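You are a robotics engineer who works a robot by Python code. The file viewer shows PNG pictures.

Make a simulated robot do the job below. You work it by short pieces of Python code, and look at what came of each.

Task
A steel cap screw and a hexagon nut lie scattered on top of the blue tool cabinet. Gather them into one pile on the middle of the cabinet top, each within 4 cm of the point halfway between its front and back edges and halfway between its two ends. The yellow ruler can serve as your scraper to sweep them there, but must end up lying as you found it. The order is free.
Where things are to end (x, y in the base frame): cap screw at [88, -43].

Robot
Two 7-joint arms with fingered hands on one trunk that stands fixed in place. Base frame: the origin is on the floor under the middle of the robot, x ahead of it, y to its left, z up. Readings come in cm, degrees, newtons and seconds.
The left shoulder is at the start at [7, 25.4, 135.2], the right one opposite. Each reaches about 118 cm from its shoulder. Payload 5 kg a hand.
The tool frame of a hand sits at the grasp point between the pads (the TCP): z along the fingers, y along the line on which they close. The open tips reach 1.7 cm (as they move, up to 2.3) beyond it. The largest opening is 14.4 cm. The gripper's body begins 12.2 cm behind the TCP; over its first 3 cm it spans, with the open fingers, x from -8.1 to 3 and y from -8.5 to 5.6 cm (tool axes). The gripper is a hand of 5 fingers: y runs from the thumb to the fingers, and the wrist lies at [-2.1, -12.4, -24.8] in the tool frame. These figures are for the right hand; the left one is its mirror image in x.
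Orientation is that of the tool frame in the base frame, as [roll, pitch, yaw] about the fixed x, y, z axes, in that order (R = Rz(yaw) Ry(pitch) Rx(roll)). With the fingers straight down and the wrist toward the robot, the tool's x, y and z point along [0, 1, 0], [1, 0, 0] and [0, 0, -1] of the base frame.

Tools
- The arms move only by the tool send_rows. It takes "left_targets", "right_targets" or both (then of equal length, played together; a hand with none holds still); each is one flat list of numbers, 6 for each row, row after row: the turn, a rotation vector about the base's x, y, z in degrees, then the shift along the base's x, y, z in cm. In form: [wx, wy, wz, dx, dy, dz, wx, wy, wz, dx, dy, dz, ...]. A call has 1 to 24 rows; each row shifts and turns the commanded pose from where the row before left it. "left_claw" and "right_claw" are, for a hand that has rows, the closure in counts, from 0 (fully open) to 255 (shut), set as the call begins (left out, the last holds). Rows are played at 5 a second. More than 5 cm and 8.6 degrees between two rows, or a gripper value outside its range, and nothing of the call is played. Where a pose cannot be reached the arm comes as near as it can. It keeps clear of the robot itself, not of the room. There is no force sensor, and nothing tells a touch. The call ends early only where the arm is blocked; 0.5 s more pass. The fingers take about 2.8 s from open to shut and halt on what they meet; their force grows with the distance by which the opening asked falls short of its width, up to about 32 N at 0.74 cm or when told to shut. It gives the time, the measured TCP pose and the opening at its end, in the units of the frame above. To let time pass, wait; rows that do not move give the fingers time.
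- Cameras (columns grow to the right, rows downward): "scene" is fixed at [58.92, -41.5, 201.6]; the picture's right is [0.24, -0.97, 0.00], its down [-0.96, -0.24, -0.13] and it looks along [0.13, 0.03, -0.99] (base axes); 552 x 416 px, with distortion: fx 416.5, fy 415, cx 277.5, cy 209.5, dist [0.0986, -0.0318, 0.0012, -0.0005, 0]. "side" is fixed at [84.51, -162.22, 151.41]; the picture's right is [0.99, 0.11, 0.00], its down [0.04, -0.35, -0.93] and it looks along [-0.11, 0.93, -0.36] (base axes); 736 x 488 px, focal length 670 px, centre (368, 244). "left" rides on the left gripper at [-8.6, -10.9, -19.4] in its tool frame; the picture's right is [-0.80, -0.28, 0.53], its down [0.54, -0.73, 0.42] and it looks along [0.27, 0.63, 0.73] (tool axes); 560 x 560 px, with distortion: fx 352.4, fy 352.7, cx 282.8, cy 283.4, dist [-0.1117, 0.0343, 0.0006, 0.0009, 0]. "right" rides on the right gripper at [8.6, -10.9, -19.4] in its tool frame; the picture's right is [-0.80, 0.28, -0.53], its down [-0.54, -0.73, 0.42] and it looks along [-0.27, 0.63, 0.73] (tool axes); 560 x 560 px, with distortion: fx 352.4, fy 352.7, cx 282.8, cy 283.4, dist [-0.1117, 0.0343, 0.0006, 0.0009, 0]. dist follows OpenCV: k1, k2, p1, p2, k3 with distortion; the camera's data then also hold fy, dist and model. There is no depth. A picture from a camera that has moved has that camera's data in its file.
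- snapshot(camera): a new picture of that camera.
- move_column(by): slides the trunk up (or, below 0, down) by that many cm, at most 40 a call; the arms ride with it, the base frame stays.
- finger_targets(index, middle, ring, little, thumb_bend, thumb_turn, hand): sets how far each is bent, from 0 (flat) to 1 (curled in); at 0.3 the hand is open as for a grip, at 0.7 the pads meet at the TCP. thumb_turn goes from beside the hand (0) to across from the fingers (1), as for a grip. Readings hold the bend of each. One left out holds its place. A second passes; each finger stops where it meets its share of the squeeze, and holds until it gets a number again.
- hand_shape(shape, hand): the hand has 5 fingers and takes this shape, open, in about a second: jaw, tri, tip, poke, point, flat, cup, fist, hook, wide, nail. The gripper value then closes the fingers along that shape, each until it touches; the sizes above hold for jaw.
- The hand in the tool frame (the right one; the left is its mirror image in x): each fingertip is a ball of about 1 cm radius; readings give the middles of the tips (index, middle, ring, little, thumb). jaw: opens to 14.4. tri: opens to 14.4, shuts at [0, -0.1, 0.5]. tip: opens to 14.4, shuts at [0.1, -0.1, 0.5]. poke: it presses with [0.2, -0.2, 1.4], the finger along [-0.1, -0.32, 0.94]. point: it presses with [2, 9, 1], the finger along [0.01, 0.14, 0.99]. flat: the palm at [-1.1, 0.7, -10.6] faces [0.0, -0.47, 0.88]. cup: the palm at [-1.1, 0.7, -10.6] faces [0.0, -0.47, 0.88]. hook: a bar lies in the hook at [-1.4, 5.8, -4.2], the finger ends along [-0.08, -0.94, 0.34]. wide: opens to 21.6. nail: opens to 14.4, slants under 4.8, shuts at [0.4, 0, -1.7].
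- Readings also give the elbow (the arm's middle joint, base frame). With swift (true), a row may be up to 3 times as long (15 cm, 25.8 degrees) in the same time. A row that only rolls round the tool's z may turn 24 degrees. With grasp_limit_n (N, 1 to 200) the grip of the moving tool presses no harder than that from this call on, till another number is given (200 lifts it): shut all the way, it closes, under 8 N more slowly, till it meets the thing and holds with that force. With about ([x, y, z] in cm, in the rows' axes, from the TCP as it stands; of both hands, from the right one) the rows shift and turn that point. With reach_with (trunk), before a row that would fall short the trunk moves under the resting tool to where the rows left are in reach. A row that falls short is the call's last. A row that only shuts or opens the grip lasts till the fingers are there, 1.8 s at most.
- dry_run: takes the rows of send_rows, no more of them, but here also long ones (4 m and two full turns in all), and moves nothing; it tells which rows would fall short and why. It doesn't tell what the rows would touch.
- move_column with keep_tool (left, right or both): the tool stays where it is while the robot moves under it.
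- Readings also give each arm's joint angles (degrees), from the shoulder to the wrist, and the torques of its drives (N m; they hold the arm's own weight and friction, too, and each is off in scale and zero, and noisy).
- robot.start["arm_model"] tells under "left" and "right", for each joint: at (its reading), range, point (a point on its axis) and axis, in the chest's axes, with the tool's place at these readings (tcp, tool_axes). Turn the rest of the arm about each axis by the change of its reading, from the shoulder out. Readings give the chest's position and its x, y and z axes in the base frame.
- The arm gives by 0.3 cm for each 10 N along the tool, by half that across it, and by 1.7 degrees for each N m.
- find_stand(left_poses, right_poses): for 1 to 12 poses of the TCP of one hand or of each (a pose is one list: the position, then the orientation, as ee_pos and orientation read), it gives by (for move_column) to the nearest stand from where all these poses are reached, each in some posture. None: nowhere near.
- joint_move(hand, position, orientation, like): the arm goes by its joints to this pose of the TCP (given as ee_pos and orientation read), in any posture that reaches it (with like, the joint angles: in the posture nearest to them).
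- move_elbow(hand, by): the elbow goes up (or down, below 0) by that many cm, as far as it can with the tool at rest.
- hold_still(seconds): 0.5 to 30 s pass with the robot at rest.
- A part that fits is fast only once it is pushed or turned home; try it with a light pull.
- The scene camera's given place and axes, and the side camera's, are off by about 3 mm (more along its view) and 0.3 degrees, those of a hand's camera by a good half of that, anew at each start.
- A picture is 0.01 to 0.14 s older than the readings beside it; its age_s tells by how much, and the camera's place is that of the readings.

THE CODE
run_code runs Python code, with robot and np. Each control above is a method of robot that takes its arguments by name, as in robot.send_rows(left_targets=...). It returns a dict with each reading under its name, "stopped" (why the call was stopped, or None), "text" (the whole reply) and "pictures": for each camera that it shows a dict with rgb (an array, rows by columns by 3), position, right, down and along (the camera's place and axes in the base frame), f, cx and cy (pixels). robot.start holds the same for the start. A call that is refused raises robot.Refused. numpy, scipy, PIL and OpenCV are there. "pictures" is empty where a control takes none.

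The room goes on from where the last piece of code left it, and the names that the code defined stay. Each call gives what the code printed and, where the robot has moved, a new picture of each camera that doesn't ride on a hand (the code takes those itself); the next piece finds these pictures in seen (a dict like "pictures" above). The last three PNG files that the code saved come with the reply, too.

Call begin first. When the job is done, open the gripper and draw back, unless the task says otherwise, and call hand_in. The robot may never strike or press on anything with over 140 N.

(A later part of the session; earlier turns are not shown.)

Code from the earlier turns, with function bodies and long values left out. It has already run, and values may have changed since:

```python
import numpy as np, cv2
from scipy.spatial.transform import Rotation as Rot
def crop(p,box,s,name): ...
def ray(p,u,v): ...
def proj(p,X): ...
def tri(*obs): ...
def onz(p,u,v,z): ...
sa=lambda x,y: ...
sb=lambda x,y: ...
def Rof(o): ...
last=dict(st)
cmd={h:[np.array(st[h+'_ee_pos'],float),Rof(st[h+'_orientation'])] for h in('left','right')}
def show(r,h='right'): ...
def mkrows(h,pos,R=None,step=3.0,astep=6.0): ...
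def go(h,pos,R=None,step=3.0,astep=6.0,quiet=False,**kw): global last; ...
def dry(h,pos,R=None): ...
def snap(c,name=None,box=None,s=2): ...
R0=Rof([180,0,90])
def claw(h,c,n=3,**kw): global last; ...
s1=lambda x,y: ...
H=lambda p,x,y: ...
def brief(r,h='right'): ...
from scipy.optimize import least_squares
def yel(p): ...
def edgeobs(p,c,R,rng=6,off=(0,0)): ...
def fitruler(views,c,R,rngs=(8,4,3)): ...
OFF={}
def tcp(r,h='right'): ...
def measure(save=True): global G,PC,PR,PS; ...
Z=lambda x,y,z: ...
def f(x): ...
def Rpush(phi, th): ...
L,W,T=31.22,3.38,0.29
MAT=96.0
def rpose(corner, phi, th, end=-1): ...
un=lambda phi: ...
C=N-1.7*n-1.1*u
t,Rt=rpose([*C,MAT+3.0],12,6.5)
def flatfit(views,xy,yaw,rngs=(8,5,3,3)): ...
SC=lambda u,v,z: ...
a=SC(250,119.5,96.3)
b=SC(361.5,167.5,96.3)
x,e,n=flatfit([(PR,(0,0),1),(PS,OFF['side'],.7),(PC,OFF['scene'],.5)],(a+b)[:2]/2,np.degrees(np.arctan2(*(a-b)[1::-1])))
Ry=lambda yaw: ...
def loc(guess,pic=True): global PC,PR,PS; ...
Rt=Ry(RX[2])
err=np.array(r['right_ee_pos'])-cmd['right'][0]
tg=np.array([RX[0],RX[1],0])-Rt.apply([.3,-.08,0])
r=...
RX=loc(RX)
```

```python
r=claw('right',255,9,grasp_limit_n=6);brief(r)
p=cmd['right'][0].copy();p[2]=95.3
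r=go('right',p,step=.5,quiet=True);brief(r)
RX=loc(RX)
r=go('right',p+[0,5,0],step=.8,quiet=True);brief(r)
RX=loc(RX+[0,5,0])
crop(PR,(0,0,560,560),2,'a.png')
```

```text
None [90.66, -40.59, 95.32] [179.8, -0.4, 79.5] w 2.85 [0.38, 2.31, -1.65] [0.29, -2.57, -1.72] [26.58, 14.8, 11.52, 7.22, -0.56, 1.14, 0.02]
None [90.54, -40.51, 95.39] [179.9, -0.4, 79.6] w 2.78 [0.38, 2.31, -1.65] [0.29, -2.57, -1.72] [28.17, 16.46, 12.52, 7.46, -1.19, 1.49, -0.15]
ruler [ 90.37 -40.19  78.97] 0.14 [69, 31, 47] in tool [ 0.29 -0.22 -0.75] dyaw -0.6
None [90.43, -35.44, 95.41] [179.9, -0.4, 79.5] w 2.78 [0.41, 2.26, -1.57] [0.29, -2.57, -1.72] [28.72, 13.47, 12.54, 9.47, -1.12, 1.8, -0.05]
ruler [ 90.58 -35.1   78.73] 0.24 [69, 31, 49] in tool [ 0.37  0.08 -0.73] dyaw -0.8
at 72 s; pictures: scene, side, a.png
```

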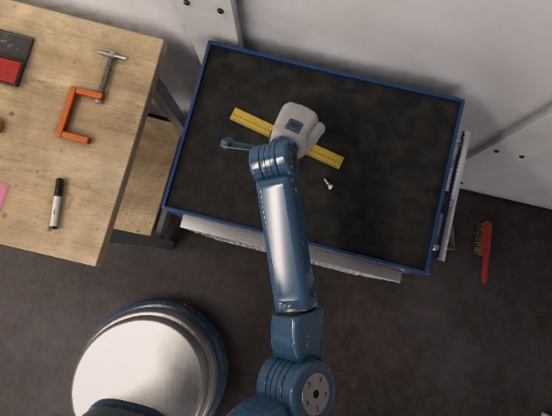

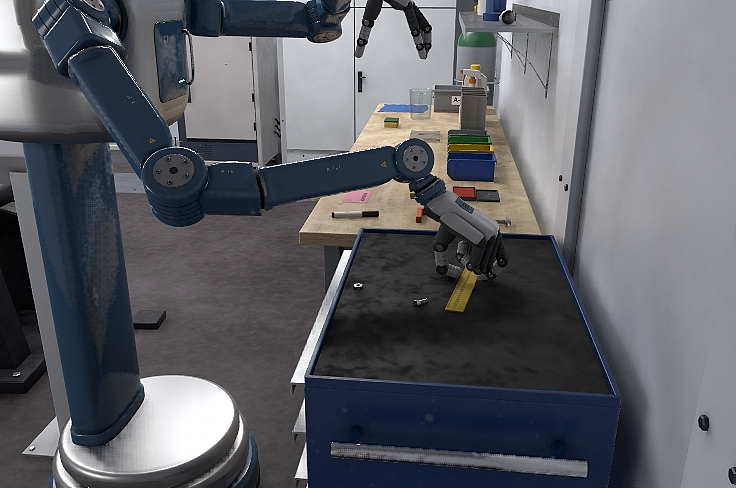

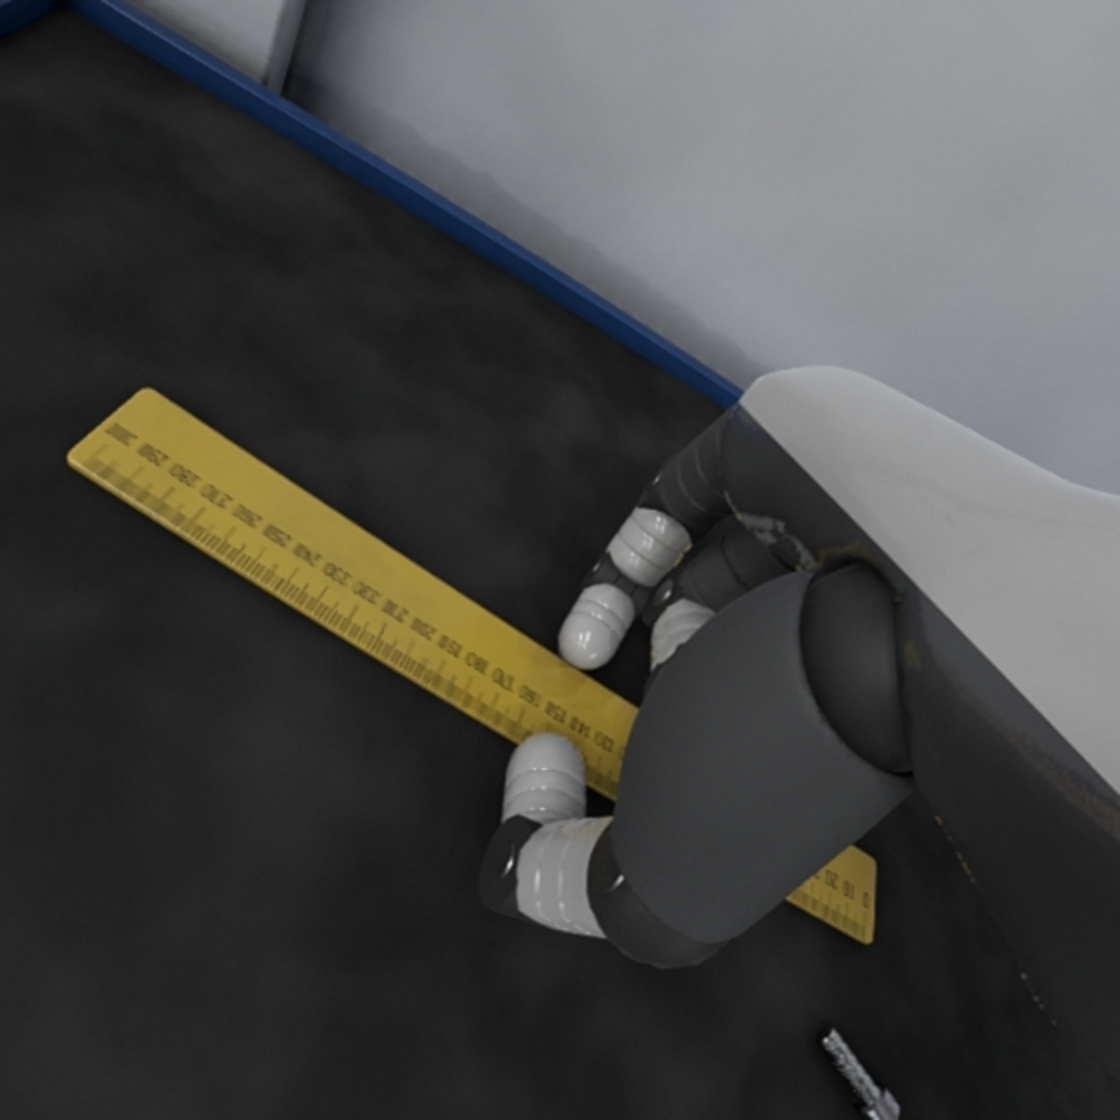

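```python
ZS=95.3; GX=np.array([.33,-.1,0]); DY=0.7
def tpose(xy,yaw):
    Rt=Ry(yaw+DY);t=np.array([xy[0],xy[1],ZS])-Rt.apply(GX);return t,Rt
def path(wps,step=.8,astep=3.0):
    global last
    rows=[]
    for w in wps:
        t,Rt=tpose(w[:2],w[2]);rw,_=mkrows('right',t,Rt,step,astep);rows+=rw;cmd['right']=[t,Rt]
    for i in range(0,len(rows),24):
        last=robot.send_rows(right_targets=[float(x) for row in rows[i:i+24] for x in row]);brief(last)
        if last['stopped'] or last['right_grip_width']<2.2:
            print(last['text']);cmd['right']=list(tcp(last));break
    return last
G=[np.array([.33,-.1,-.8]),Rot.from_rotvec([0,0,.7],degrees=True)]
c,R=measure()
r=path([(89,-29,75)],step=1.0);r=path([(88,-29,45),(86,-31,12)],step=1.0);show(r)
c,R=measure()
crop(PR,(0,0,560,560),2,'a.png');crop(PS,(300,200,560,350),5,'b.png')
```

```text
ruler [ 90.59 -35.13  96.12] [-178.31   -0.28   78.91] in tool [ 0.34  0.1  -0.71] [ 1.79 -0.11  0.59] 0.18 [69, 31, 49]
 bottom corners [[85.93, -50.12, 95.95], [89.24, -50.77, 95.85], [91.93, -19.48, 96.1], [95.25, -20.13, 96.0]]
None [88.63, -29.2, 95.35] [-179.9, 0.0, 75.7] w 2.78 [0.38, 2.32, -1.67] [0.29, -2.57, -1.72] [28.92, 9.72, 12.31, 9.23, -1.68, 1.53, -0.12]
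None [85.56, -30.87, 95.47] [180.0, -0.3, 12.8] w 2.74 [0.45, 2.25, -1.63] [0.17, -2.56, -1.72] [30.24, 4.52, 6.71, 9.46, -2.39, 0.15, 0.06]
stopped None t 78.3 right [85.56, -30.87, 95.47] [180.0, -0.3, 12.8] w 2.74 bend [0.72, 1.0, 1.0, 1.0, 0.48, 1.0]
  tips [[0.45, 2.25, -1.63], [-1.24, -0.28, -8.3], [-3.55, -0.52, -9.22], [-5.21, -0.88, -9.99], [0.17, -2.56, -1.72]] 
  q [43.9, 16.5, -35.1, 71.9, -2.6, -107.5, 93.9] tau [30.24, 4.52, 6.71, 9.46, -2.39, 0.15, 0.06] elbow [40.55, -36.64, 114.47]
ruler [ 85.8  -30.75  96.13] [-179.39   -0.31   14.41] in tool [ 0.26 -0.06 -0.66] [ 0.62 -0.   -1.61] 0.22 [70, 62, 43]
 bottom corners [[70.26, -33.0, 95.92], [71.1, -36.28, 95.89], [100.49, -25.23, 96.09], [101.33, -28.5, 96.06]]
at 78 s; pictures: scene, side, a.png, b.png
```

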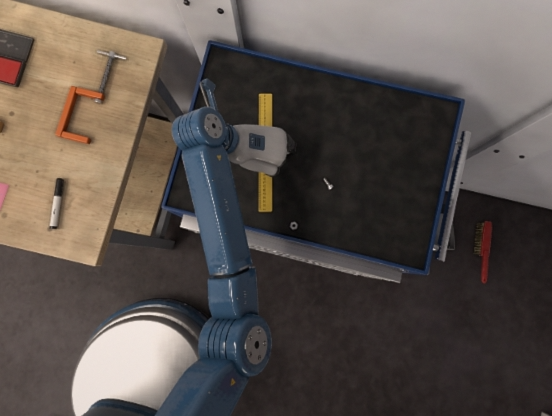

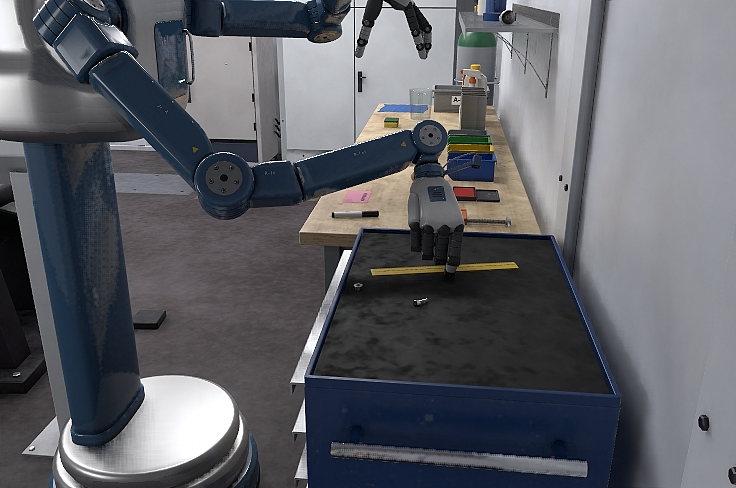

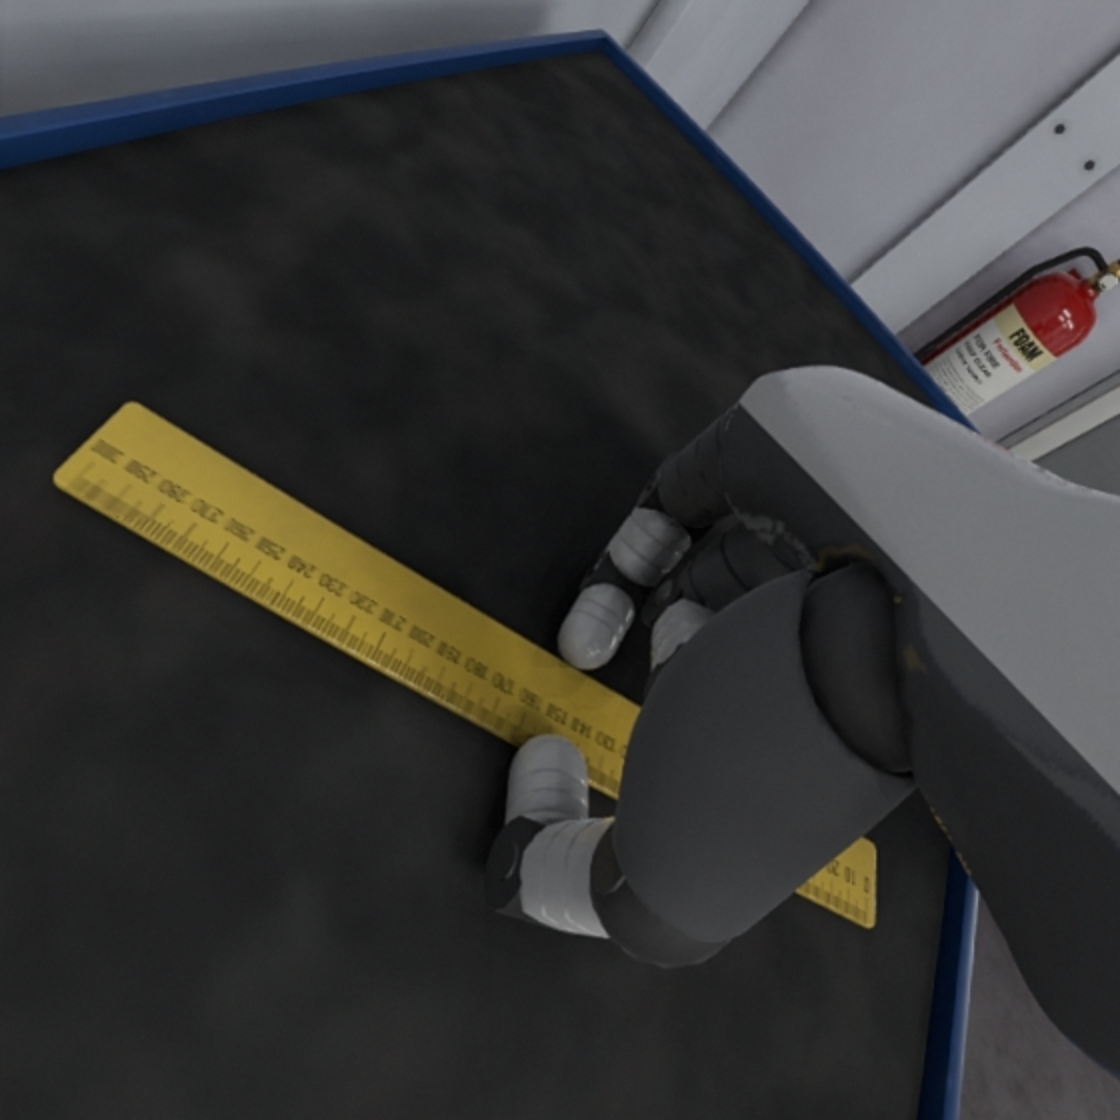

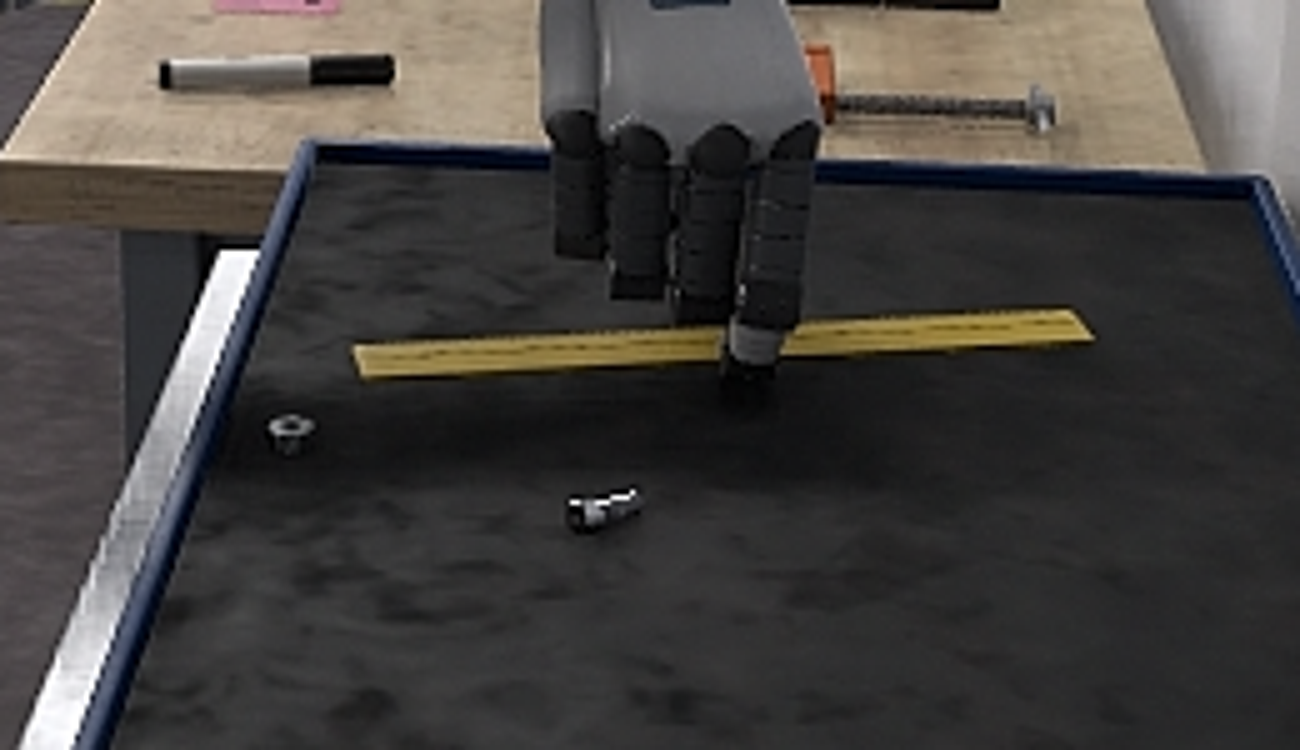

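```python
def byc(Cn,phi):
    u,n=un(phi);c=np.array(Cn)+L/2*u-W/2*n;return (c[0],c[1],phi)
def seg(p,a,b):
    t=np.clip((p-a)@(b-a)/((b-a)@(b-a)),0,1);return np.linalg.norm(p-a-t*(b-a))
DY=-1.2;GX=np.array([.27,-.07,0])
r=path([byc([67.6,-39.0],12),byc([67.3,-40.7],12)],step=.6)
c,R=measure()
crop(PC,(220,150,360,260),8,'a.png');crop(PS,(320,240,460,330),9,'b.png')
Np=np.array([68.75,-42.28]);plan=[]
for s in np.arange(0,9.01,.5):
    phi=np.interp(s,[0,1.5,3,5,7,9],[12,18,32,52,68,80]);a=np.interp(s,[0,3,9],[1.1,1.2,1.8])
    u,n=un(phi)
    if s>0:Np=Np+.5*n
    Cn=Np-1.0*n-a*u;w=byc(Cn,phi);cc=np.array(w[:2]);plan.append(w)
    print(s,round(phi),Np,'trail x %.1f thumb x %.1f idx-screw %.1f'%((Cn-W*n)[0],(cc-5.5*n)[0]-1.3,seg(np.array([82.5,-46.8]),cc,cc+5.5*n)))
```

```text
None [81.68, -35.75, 95.44] [179.8, -0.4, 10.9] w 2.75 [0.45, 2.25, -1.63] [0.4, -2.56, -1.78] [27.99, 8.74, 8.06, 9.42, -2.25, 0.0, -0.06]
ruler [ 82.06 -35.65  96.17] [-179.15   -0.42    8.99] in tool [ 0.4  -0.02 -0.72] [1.04 0.03 1.91] 0.27 [70, 62, 45]
 bottom corners [[66.38, -36.42, 95.93], [66.91, -39.76, 95.88], [97.21, -31.54, 96.16], [97.74, -34.88, 96.11]]
0.0 12 [ 68.75 -42.28] trail x 66.8 thumb x 79.9 idx-screw 4.9
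0.5 14 [ 68.87 -42.77] trail x 66.7 thumb x 79.7 idx-screw 4.9
1.0 16 [ 69.01 -43.25] trail x 66.7 thumb x 79.4 idx-screw 5.0
1.5 18 [ 69.16 -43.72] trail x 66.7 thumb x 79.1 idx-screw 5.0
2.0 23 [ 69.36 -44.18] trail x 66.6 thumb x 78.2 idx-screw 5.7
2.5 27 [ 69.59 -44.63] trail x 66.5 thumb x 77.3 idx-screw 6.4
3.0 32 [ 69.85 -45.05] trail x 66.5 thumb x 76.4 idx-screw 7.1
3.5 37 [ 70.15 -45.45] trail x 66.5 thumb x 75.4 idx-screw 7.8
4.0 42 [ 70.49 -45.82] trail x 66.6 thumb x 74.3 idx-screw 8.5
4.5 47 [ 70.85 -46.16] trail x 66.7 thumb x 73.3 idx-screw 9.2
5.0 52 [ 71.25 -46.47] trail x 66.9 thumb x 72.2 idx-screw 9.8
5.5 56 [ 71.66 -46.75] trail x 67.2 thumb x 71.5 idx-screw 10.2
6.0 60 [ 72.09 -47.  ] trail x 67.6 thumb x 70.8 idx-screw 10.7
6.5 64 [ 72.54 -47.22] trail x 67.9 thumb x 70.0 idx-screw 11.1
7.0 68 [ 73.01 -47.41] trail x 68.3 thumb x 69.4 idx-screw 11.4
7.5 71 [ 73.48 -47.57] trail x 68.8 thumb x 69.0 idx-screw 11.7
8.0 74 [ 73.96 -47.71] trail x 69.3 thumb x 68.6 idx-screw 11.9
8.5 77 [ 74.45 -47.82] trail x 69.8 thumb x 68.3 idx-screw 12.1
9.0 80 [ 74.94 -47.91] trail x 70.3 thumb x 68.0 idx-screw 12.2
at 81 s; pictures: scene, side, a.png, b.png
```

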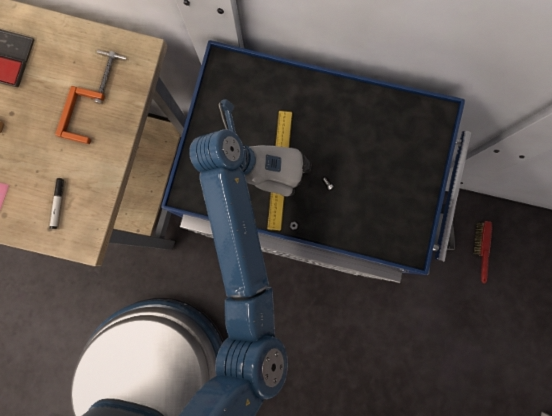

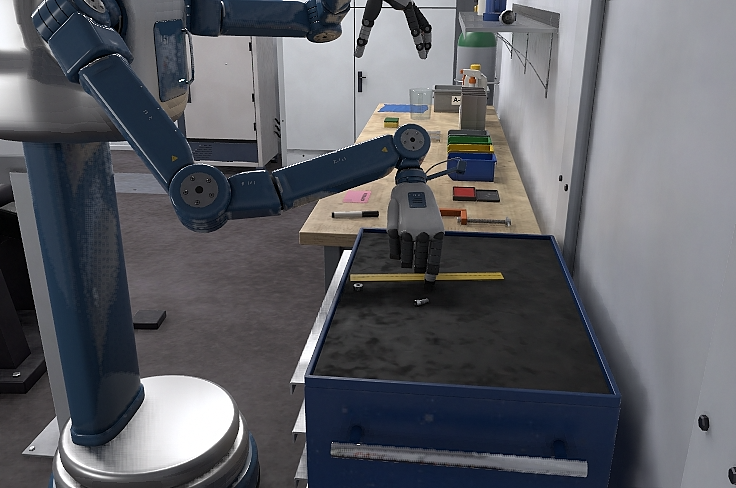

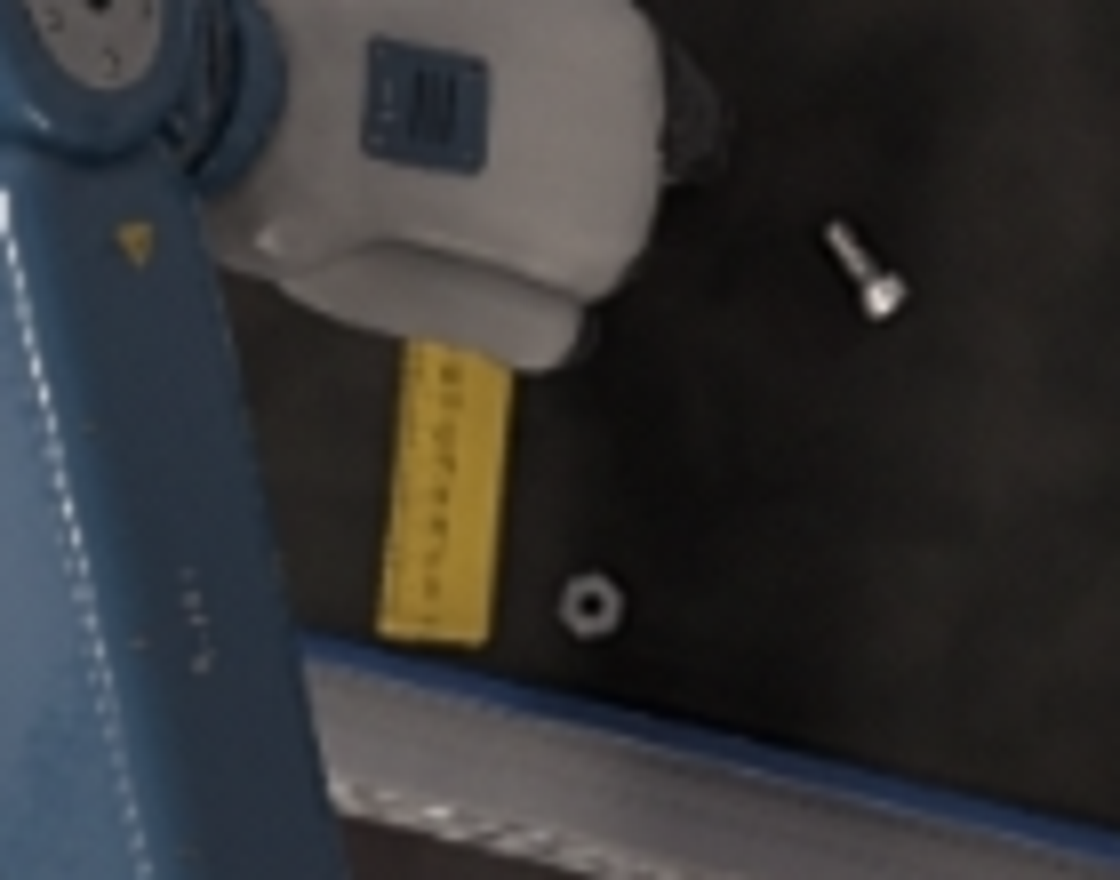

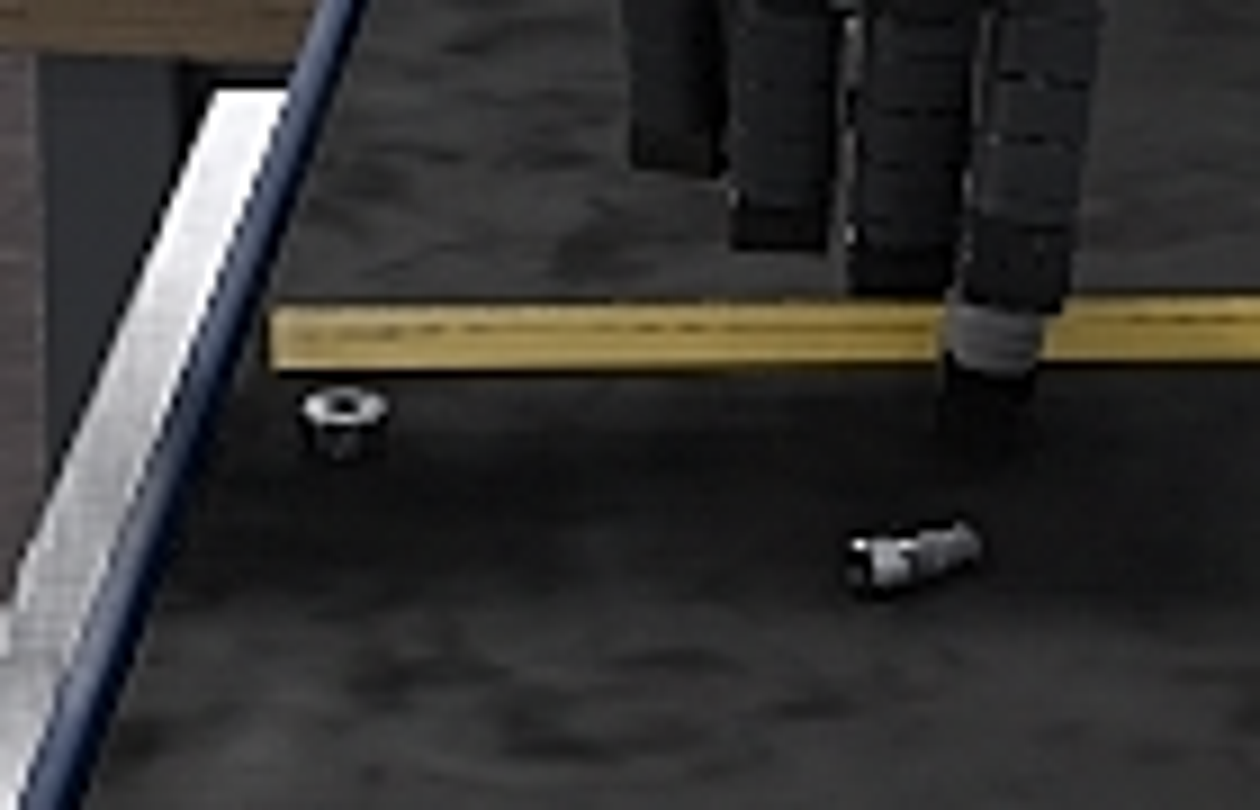

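```python
BIAS=np.array(last['right_ee_pos'])-cmd['right'][0];BIAS[2]=0;print(BIAS)
def tpose(xy,yaw):
    Rt=Ry(yaw+DY);t=np.array([xy[0],xy[1],ZS])-Rt.apply(GX)-BIAS;return t,Rt
DY=2.0;GX=np.array([.38,-.04,0])
r=path(plan[:7],step=.7,astep=2.5)
c,R=measure()
crop(PC,(220,150,360,260),8,'a.png');crop(PS,(320,240,460,330),9,'b.png')
```

```text
[-0.29  0.17  0.  ]
None [80.4, -35.49, 95.41] [179.7, 0.1, 33.6] w 2.76 [0.4, 2.31, -1.73] [0.31, -2.56, -1.72] [25.6, 11.13, 9.84, 9.49, -1.66, 0.51, -0.1]
ruler [ 80.65 -35.28  96.17] [-179.09   -0.46   33.3 ] in tool [ 0.32 -0.03 -0.76] [1.21 0.56 0.29] 0.2 [69, 43, 44]
 bottom corners [[66.67, -42.44, 95.92], [68.53, -45.26, 95.87], [92.77, -25.29, 96.17], [94.62, -28.12, 96.12]]
at 84 s; pictures: scene, side, a.png, b.png
```

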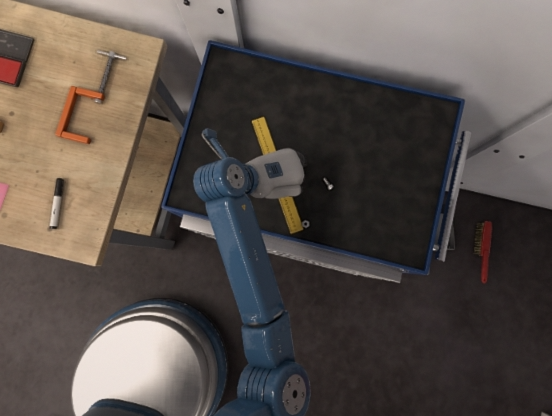

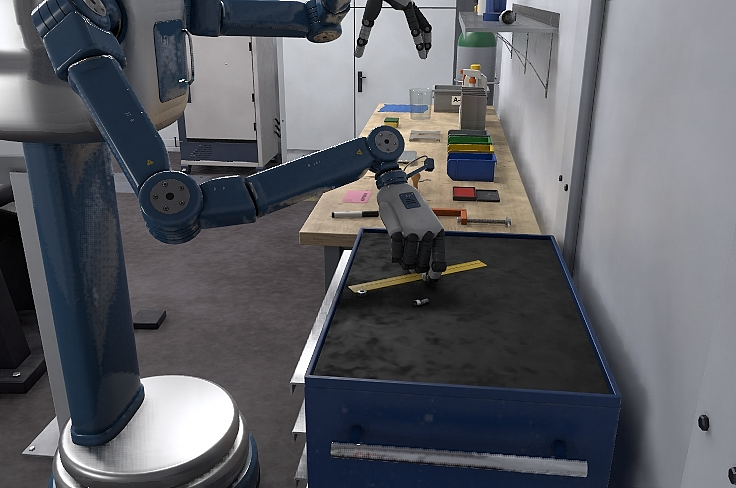

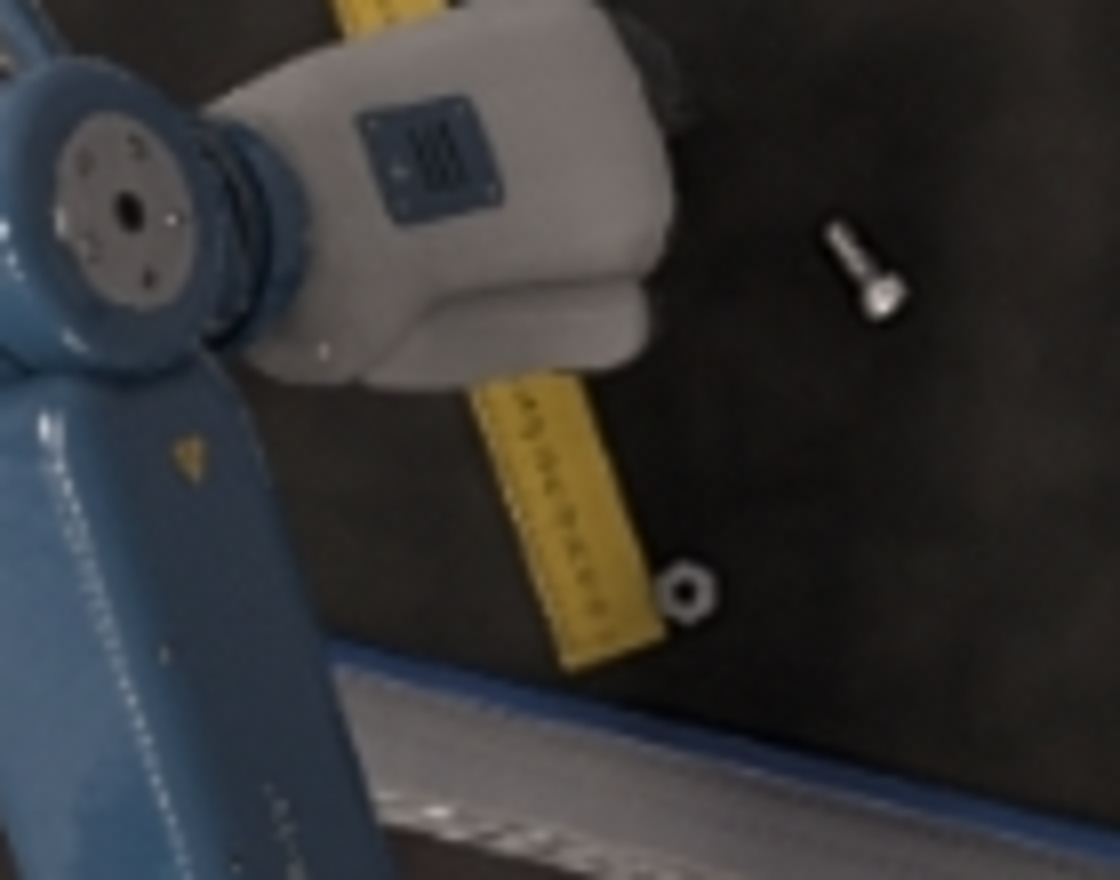

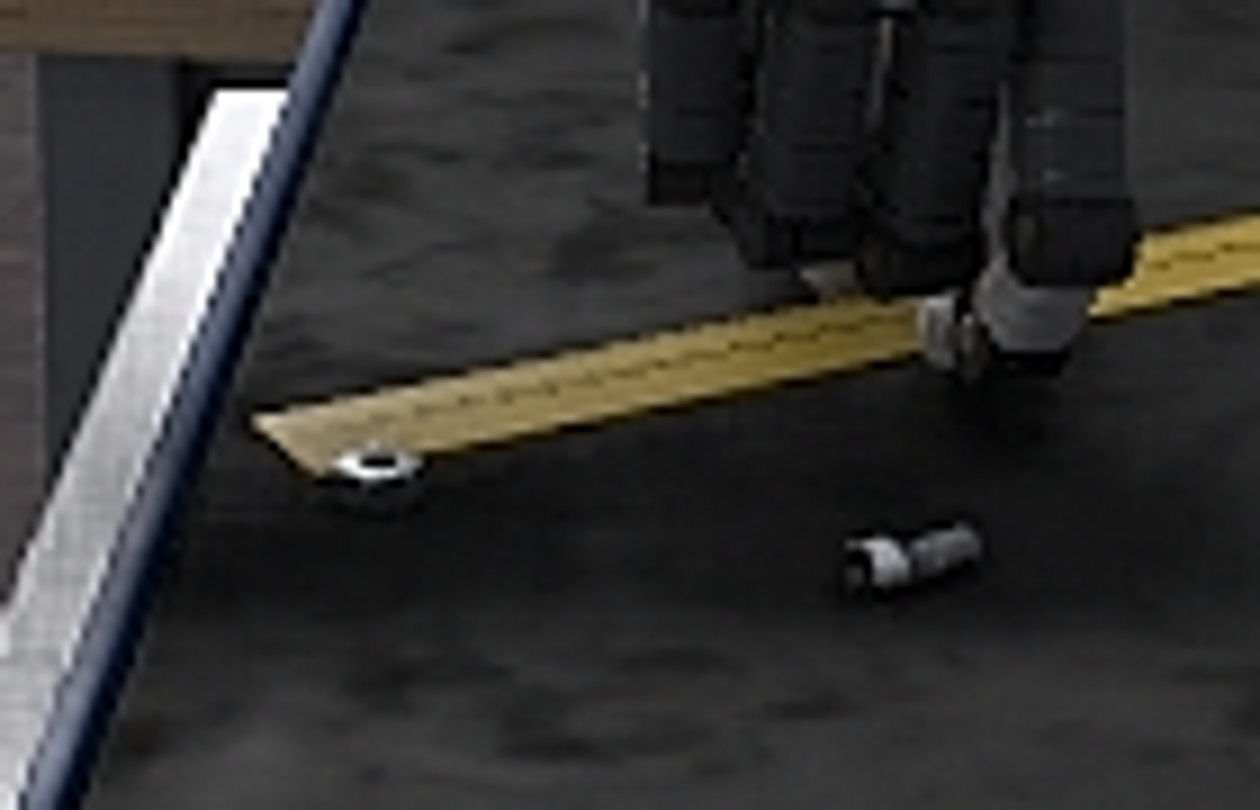

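```python
DY=1.0
r=path(plan[7:15],step=.9,astep=2.6)
c,R=measure()
crop(PC,(240,140,380,250),8,'a.png');crop(PS,(320,240,460,330),9,'b.png')
```

```text
None [75.77, -33.79, 95.36] [179.9, -0.2, 68.9] w 2.76 [0.4, 2.31, -1.73] [0.31, -2.56, -1.72] [21.27, 15.85, 12.07, 8.38, -1.44, 1.09, -0.13]
ruler [ 75.8  -33.54  96.15] [-178.18   -0.67   68.85] in tool [ 0.24 -0.06 -0.79] [1.92 0.47 0.04] 0.17 [68, 9, 45]
 bottom corners [[68.59, -47.49, 95.87], [71.74, -48.71, 95.77], [79.85, -18.37, 96.24], [83.01, -19.59, 96.13]]
at 87 s; pictures: scene, side, a.png, b.png
```

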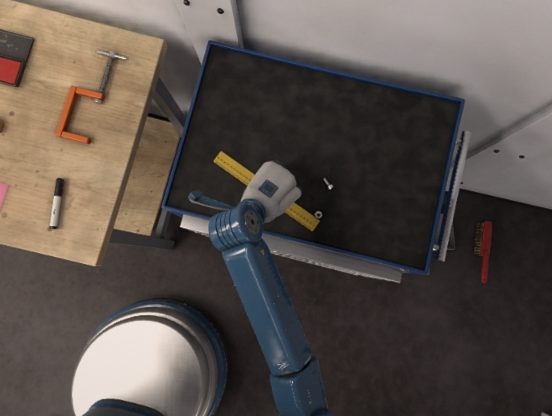

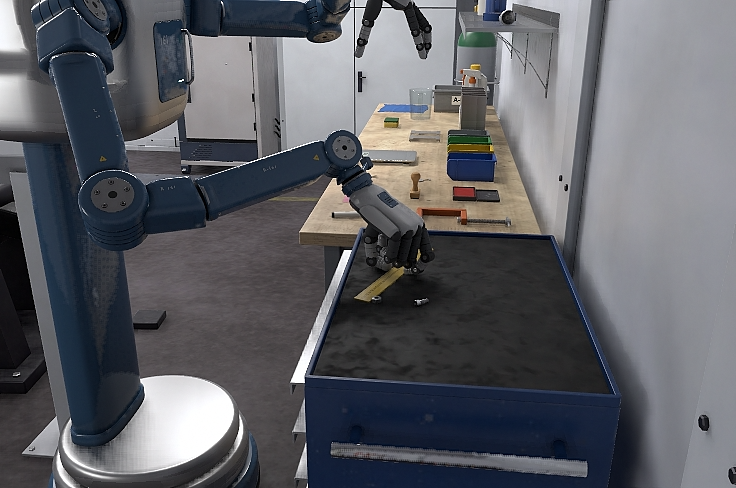

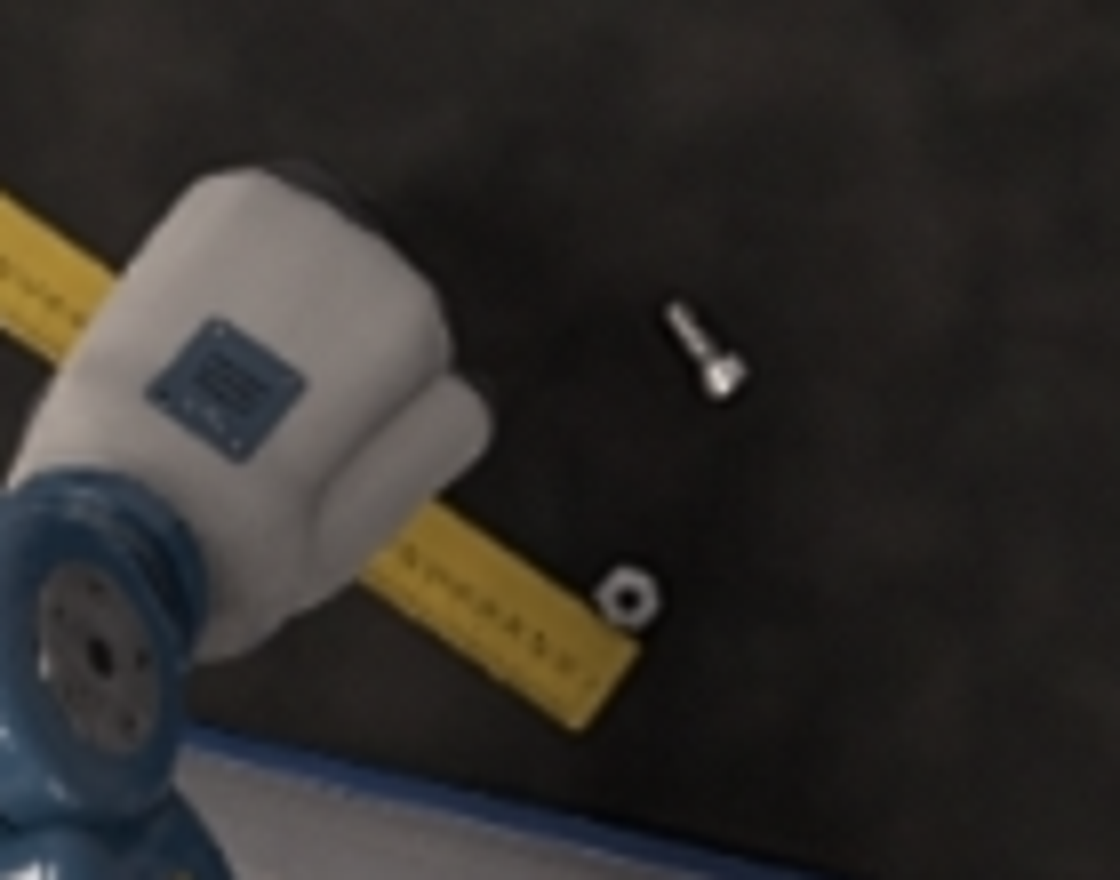

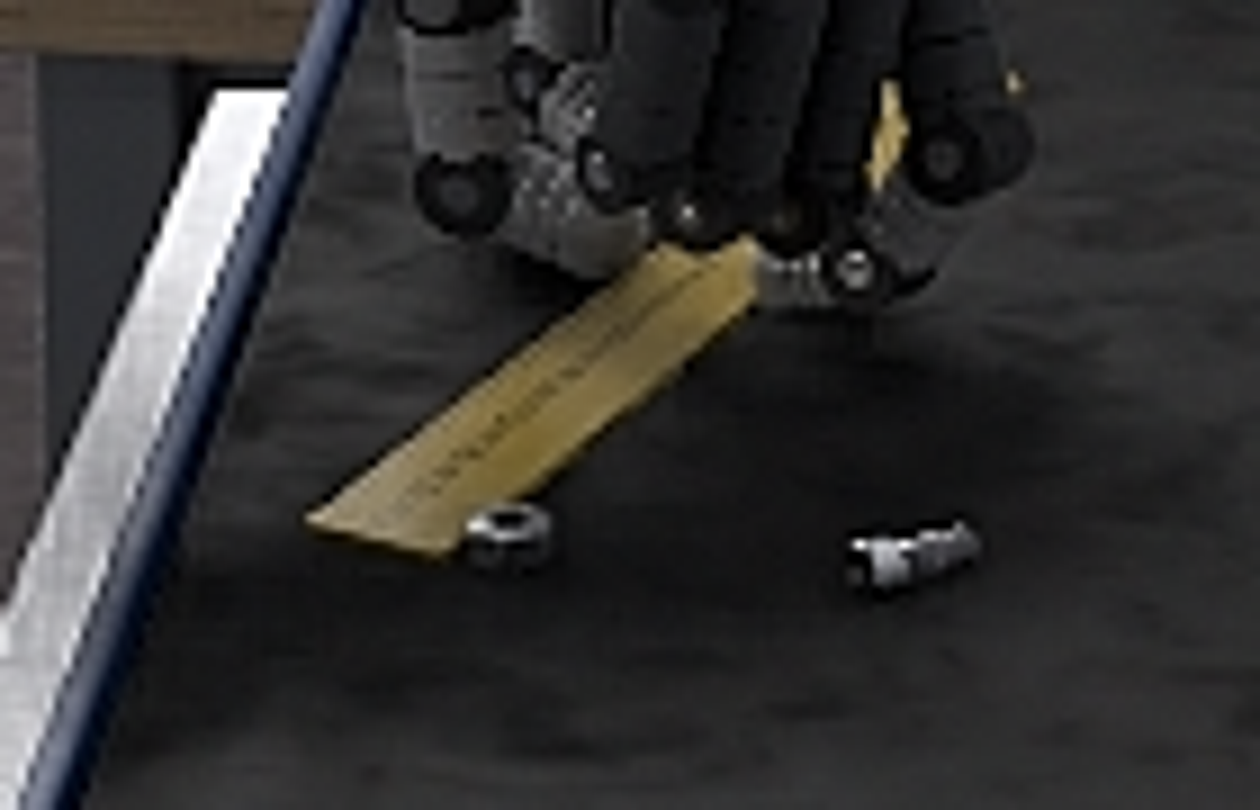

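```python
def SCc(x,y,z,box,s): return SC(box[0]+x/s-.5,box[1]+y/s-.5,z)
Np=SCc(628,598,96.8,(240,140),8)[:2];print('nut',Np,'head',SCc(722,378,96.7,(240,140),8))
def chk(w):
    u,n=un(w[2]);cc=np.array(w[:2])
    xs=[(cc+a*L/2*u+b*W/2*n) for a in(-1,1) for b in(-1,1)]
    return 'minx %.1f thumb %.1f'%(min(p[0] for p in xs),(cc-5.4*n)[0]-1.25)
u,n=un(68);w0=np.array(plan[14][:2])
wp=[(*(w0-.5*n),68),(*(w0-.5*n-3.3*u),68),(*(w0-3.3*u),68)]
Np=np.array([73.01,-47.41]);a=4.9
for i,phi in enumerate(np.linspace(68,88,9)[1:]):
    u,n=un(phi);dr=un(phi+18)[1];Np=Np+.5*dr
    wp.append(byc(Np-1.0*n-a*u,phi))
for w in wp: print(np.array(w),chk(w))
print(Np)
r=path(wp,step=.8,astep=2.6)
c,R=measure()
crop(PC,(240,140,380,250),8,'a.png');crop(PS,(340,250,480,340),9,'b.png')
```

```text
nut [ 72.71 -47.7 ] head [ 80.35 -48.98  96.7 ]
[ 75.3  -33.22  68.  ] minx 67.9 thumb 69.0
[ 74.06 -36.28  68.  ] minx 66.6 thumb 67.8
[ 74.52 -36.47  68.  ] minx 67.1 thumb 68.3
[ 74.55 -36.43  70.5 ] minx 67.7 thumb 68.2
[ 74.57 -36.39  73.  ] minx 68.4 thumb 68.2
[ 74.59 -36.34  75.5 ] minx 69.0 thumb 68.1
[ 74.6 -36.3  78. ] minx 69.7 thumb 68.1
[ 74.62 -36.25  80.5 ] minx 70.4 thumb 68.0
[ 74.63 -36.2   83.  ] minx 71.0 thumb 68.0
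[ 74.64 -36.16  85.5 ] minx 71.7 thumb 68.0
[ 74.64 -36.11  88.  ] minx 72.4 thumb 68.0
[ 76.96 -46.91]
None [74.81, -36.53, 95.44] [-179.9, 0.0, 88.9] w 2.77 [0.4, 2.31, -1.73] [0.31, -2.56, -1.72] [19.92, 21.22, 13.18, 7.4, -0.88, 1.39, -0.04]
ruler [ 74.65 -36.3   96.15] [-179.2     0.05   88.33] in tool [ 0.23 -0.17 -0.71] [ 0.7  -0.04  0.57] 0.15 [66, 22, 46]
 bottom corners [[72.5, -51.85, 96.04], [75.88, -51.95, 95.99], [73.41, -20.64, 96.01], [76.79, -20.74, 95.97]]
at 91 s; pictures: scene, side, a.png, b.png
```

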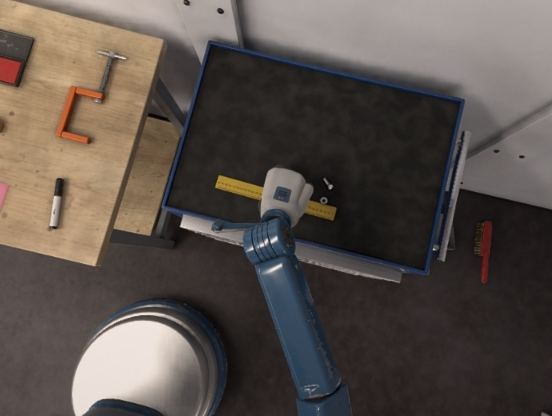

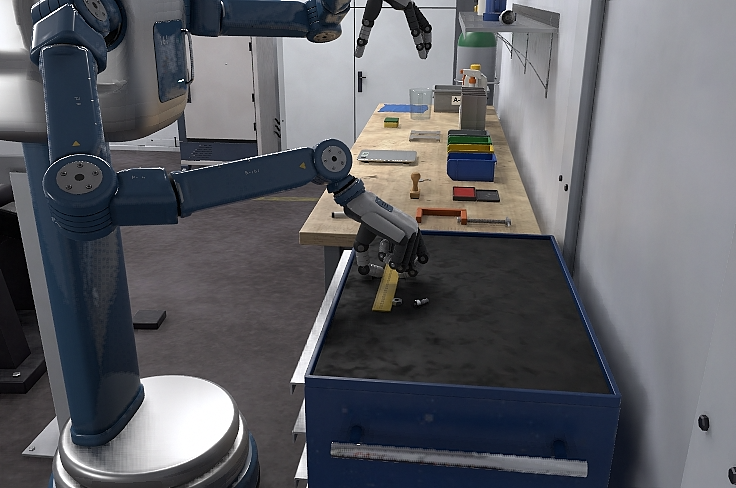

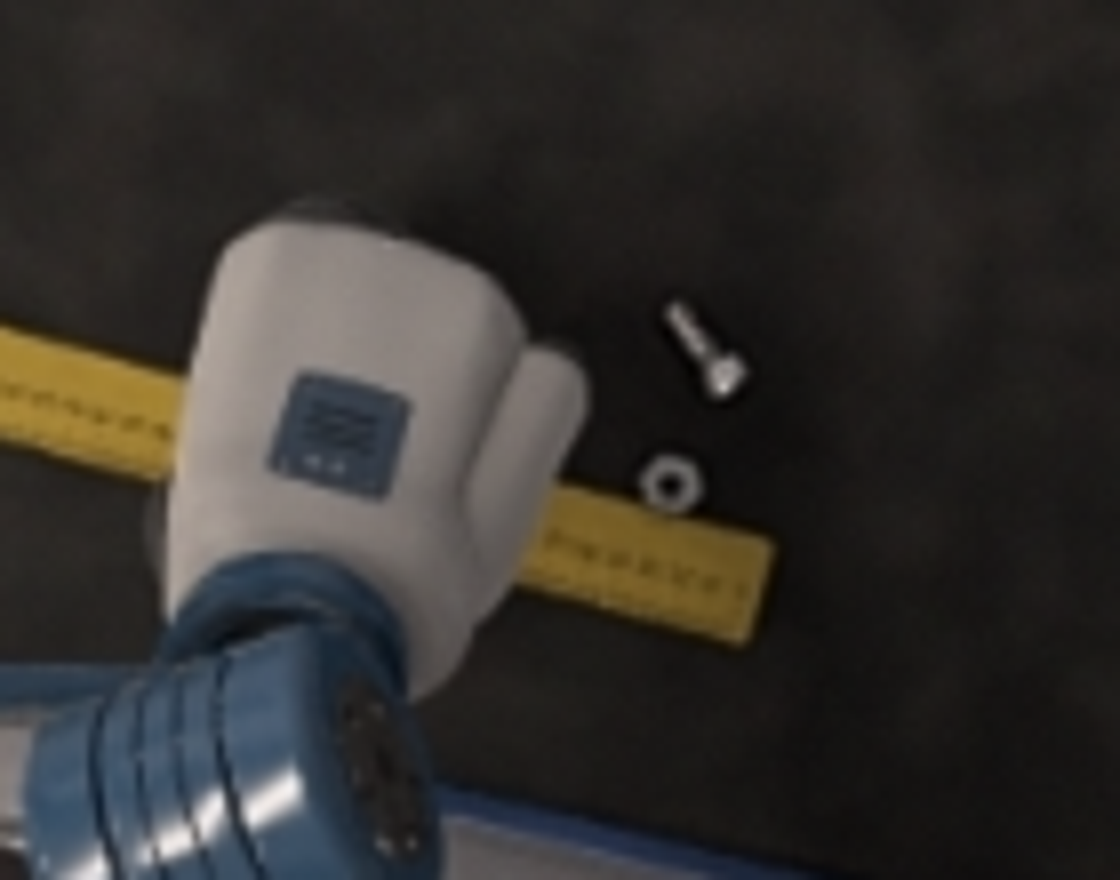

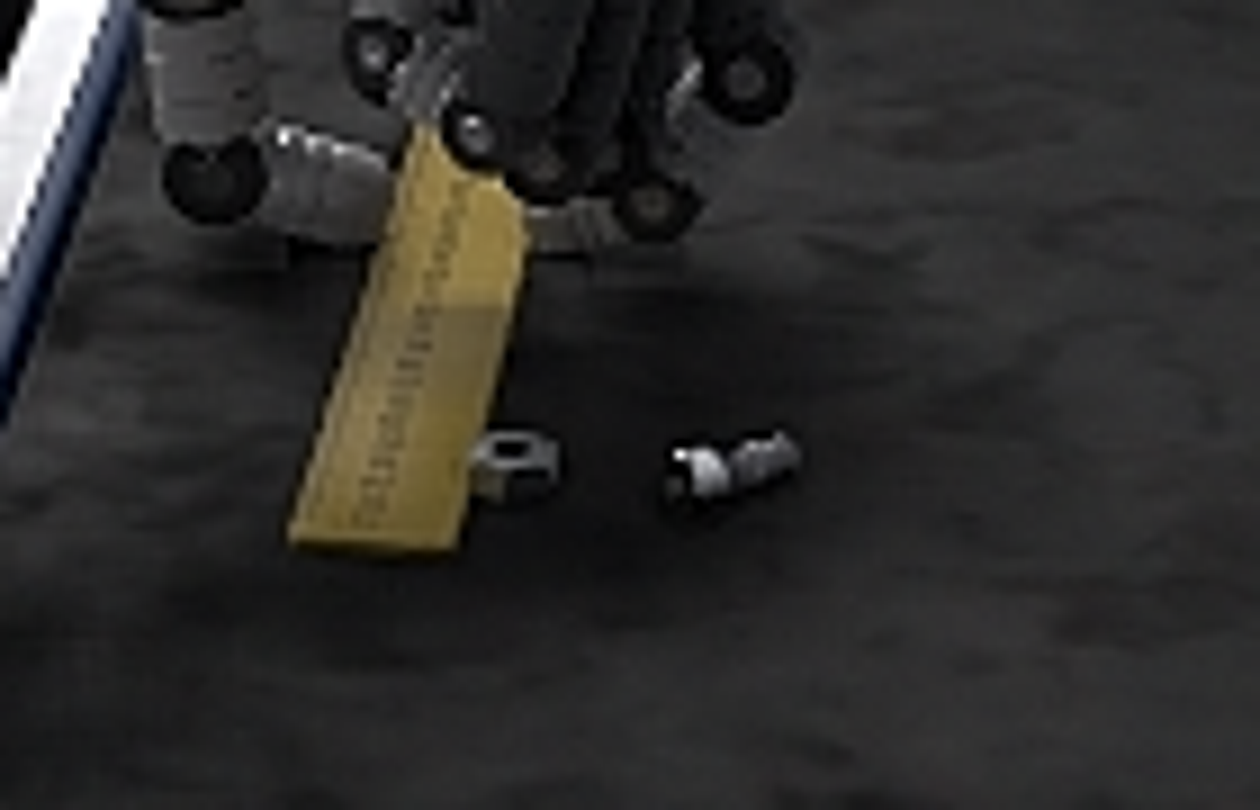

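```python
Np=SCc(671,484,96.8,(240,140),8)[:2];print('nut',Np)
BIAS=np.array(last['right_ee_pos'])-cmd['right'][0];BIAS[2]=0;print(BIAS);GX=np.array([.25,-.12,0]);DY=.8
w0=np.array([74.65,-36.3]);u,n=un(88)
wp=[(*(w0-.4*n),88),(*(w0-.4*n-4.2*u),88)]
Np=np.array([76.85,-48.05]);a=7.8
for phi in (93,97,100,103,106,109,111,113,115):
    u,n=un(phi);Np=Np+.5*un(phi+8)[1]
    wp.append(byc(Np-1.0*n-a*u,phi))
for w in wp: print(np.array(w),chk(w))
print(Np)
assert all(float(chk(w).split()[1])>66.4 and float(chk(w).split()[3])>66.4 for w in wp)
r=path(wp,step=.6,astep=2.1)
c,R=measure()
crop(PC,(240,120,380,230),8,'a.png');crop(PS,(350,250,490,340),9,'b.png')
```

```text
nut [ 76.6  -48.18]
[-0.15  0.13  0.  ]
[ 74.25 -36.29  88.  ] minx 72.0 thumb 67.6
[ 74.1  -40.48  88.  ] minx 71.9 thumb 67.5
[ 74.25 -40.3   93.  ] minx 71.7 thumb 67.6
[ 74.2 -40.4  97. ] minx 70.6 thumb 67.6
[ 74.29 -40.45 100.  ] minx 69.9 thumb 67.7
[ 74.39 -40.49 103.  ] minx 69.2 thumb 67.9
[ 74.48 -40.52 106.  ] minx 68.6 thumb 68.0
[ 74.58 -40.55 109.  ] minx 67.9 thumb 68.2
[ 74.8  -40.49 111.  ] minx 67.6 thumb 68.5
[ 75.01 -40.42 113.  ] minx 67.4 thumb 68.8
[ 75.21 -40.35 115.  ] minx 67.1 thumb 69.1
[ 80.95 -46.29]
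None [75.35, -40.43, 95.37] [179.7, -0.2, 115.9] w 2.78 [0.4, 2.31, -1.73] [0.31, -2.56, -1.72] [22.07, 25.12, 15.97, 5.43, -0.07, 1.99, -0.04]
ruler [ 75.07 -40.06  96.07] [-178.71    0.16  115.04] in tool [ 0.45 -0.09 -0.7 ] [ 1.59 -0.35  0.86] 0.14 [64, 50, 46]
 bottom corners [[80.14, -54.92, 96.01], [83.21, -53.49, 95.93], [66.93, -26.64, 95.93], [69.99, -25.21, 95.85]]
at 96 s; pictures: scene, side, a.png, b.png
```

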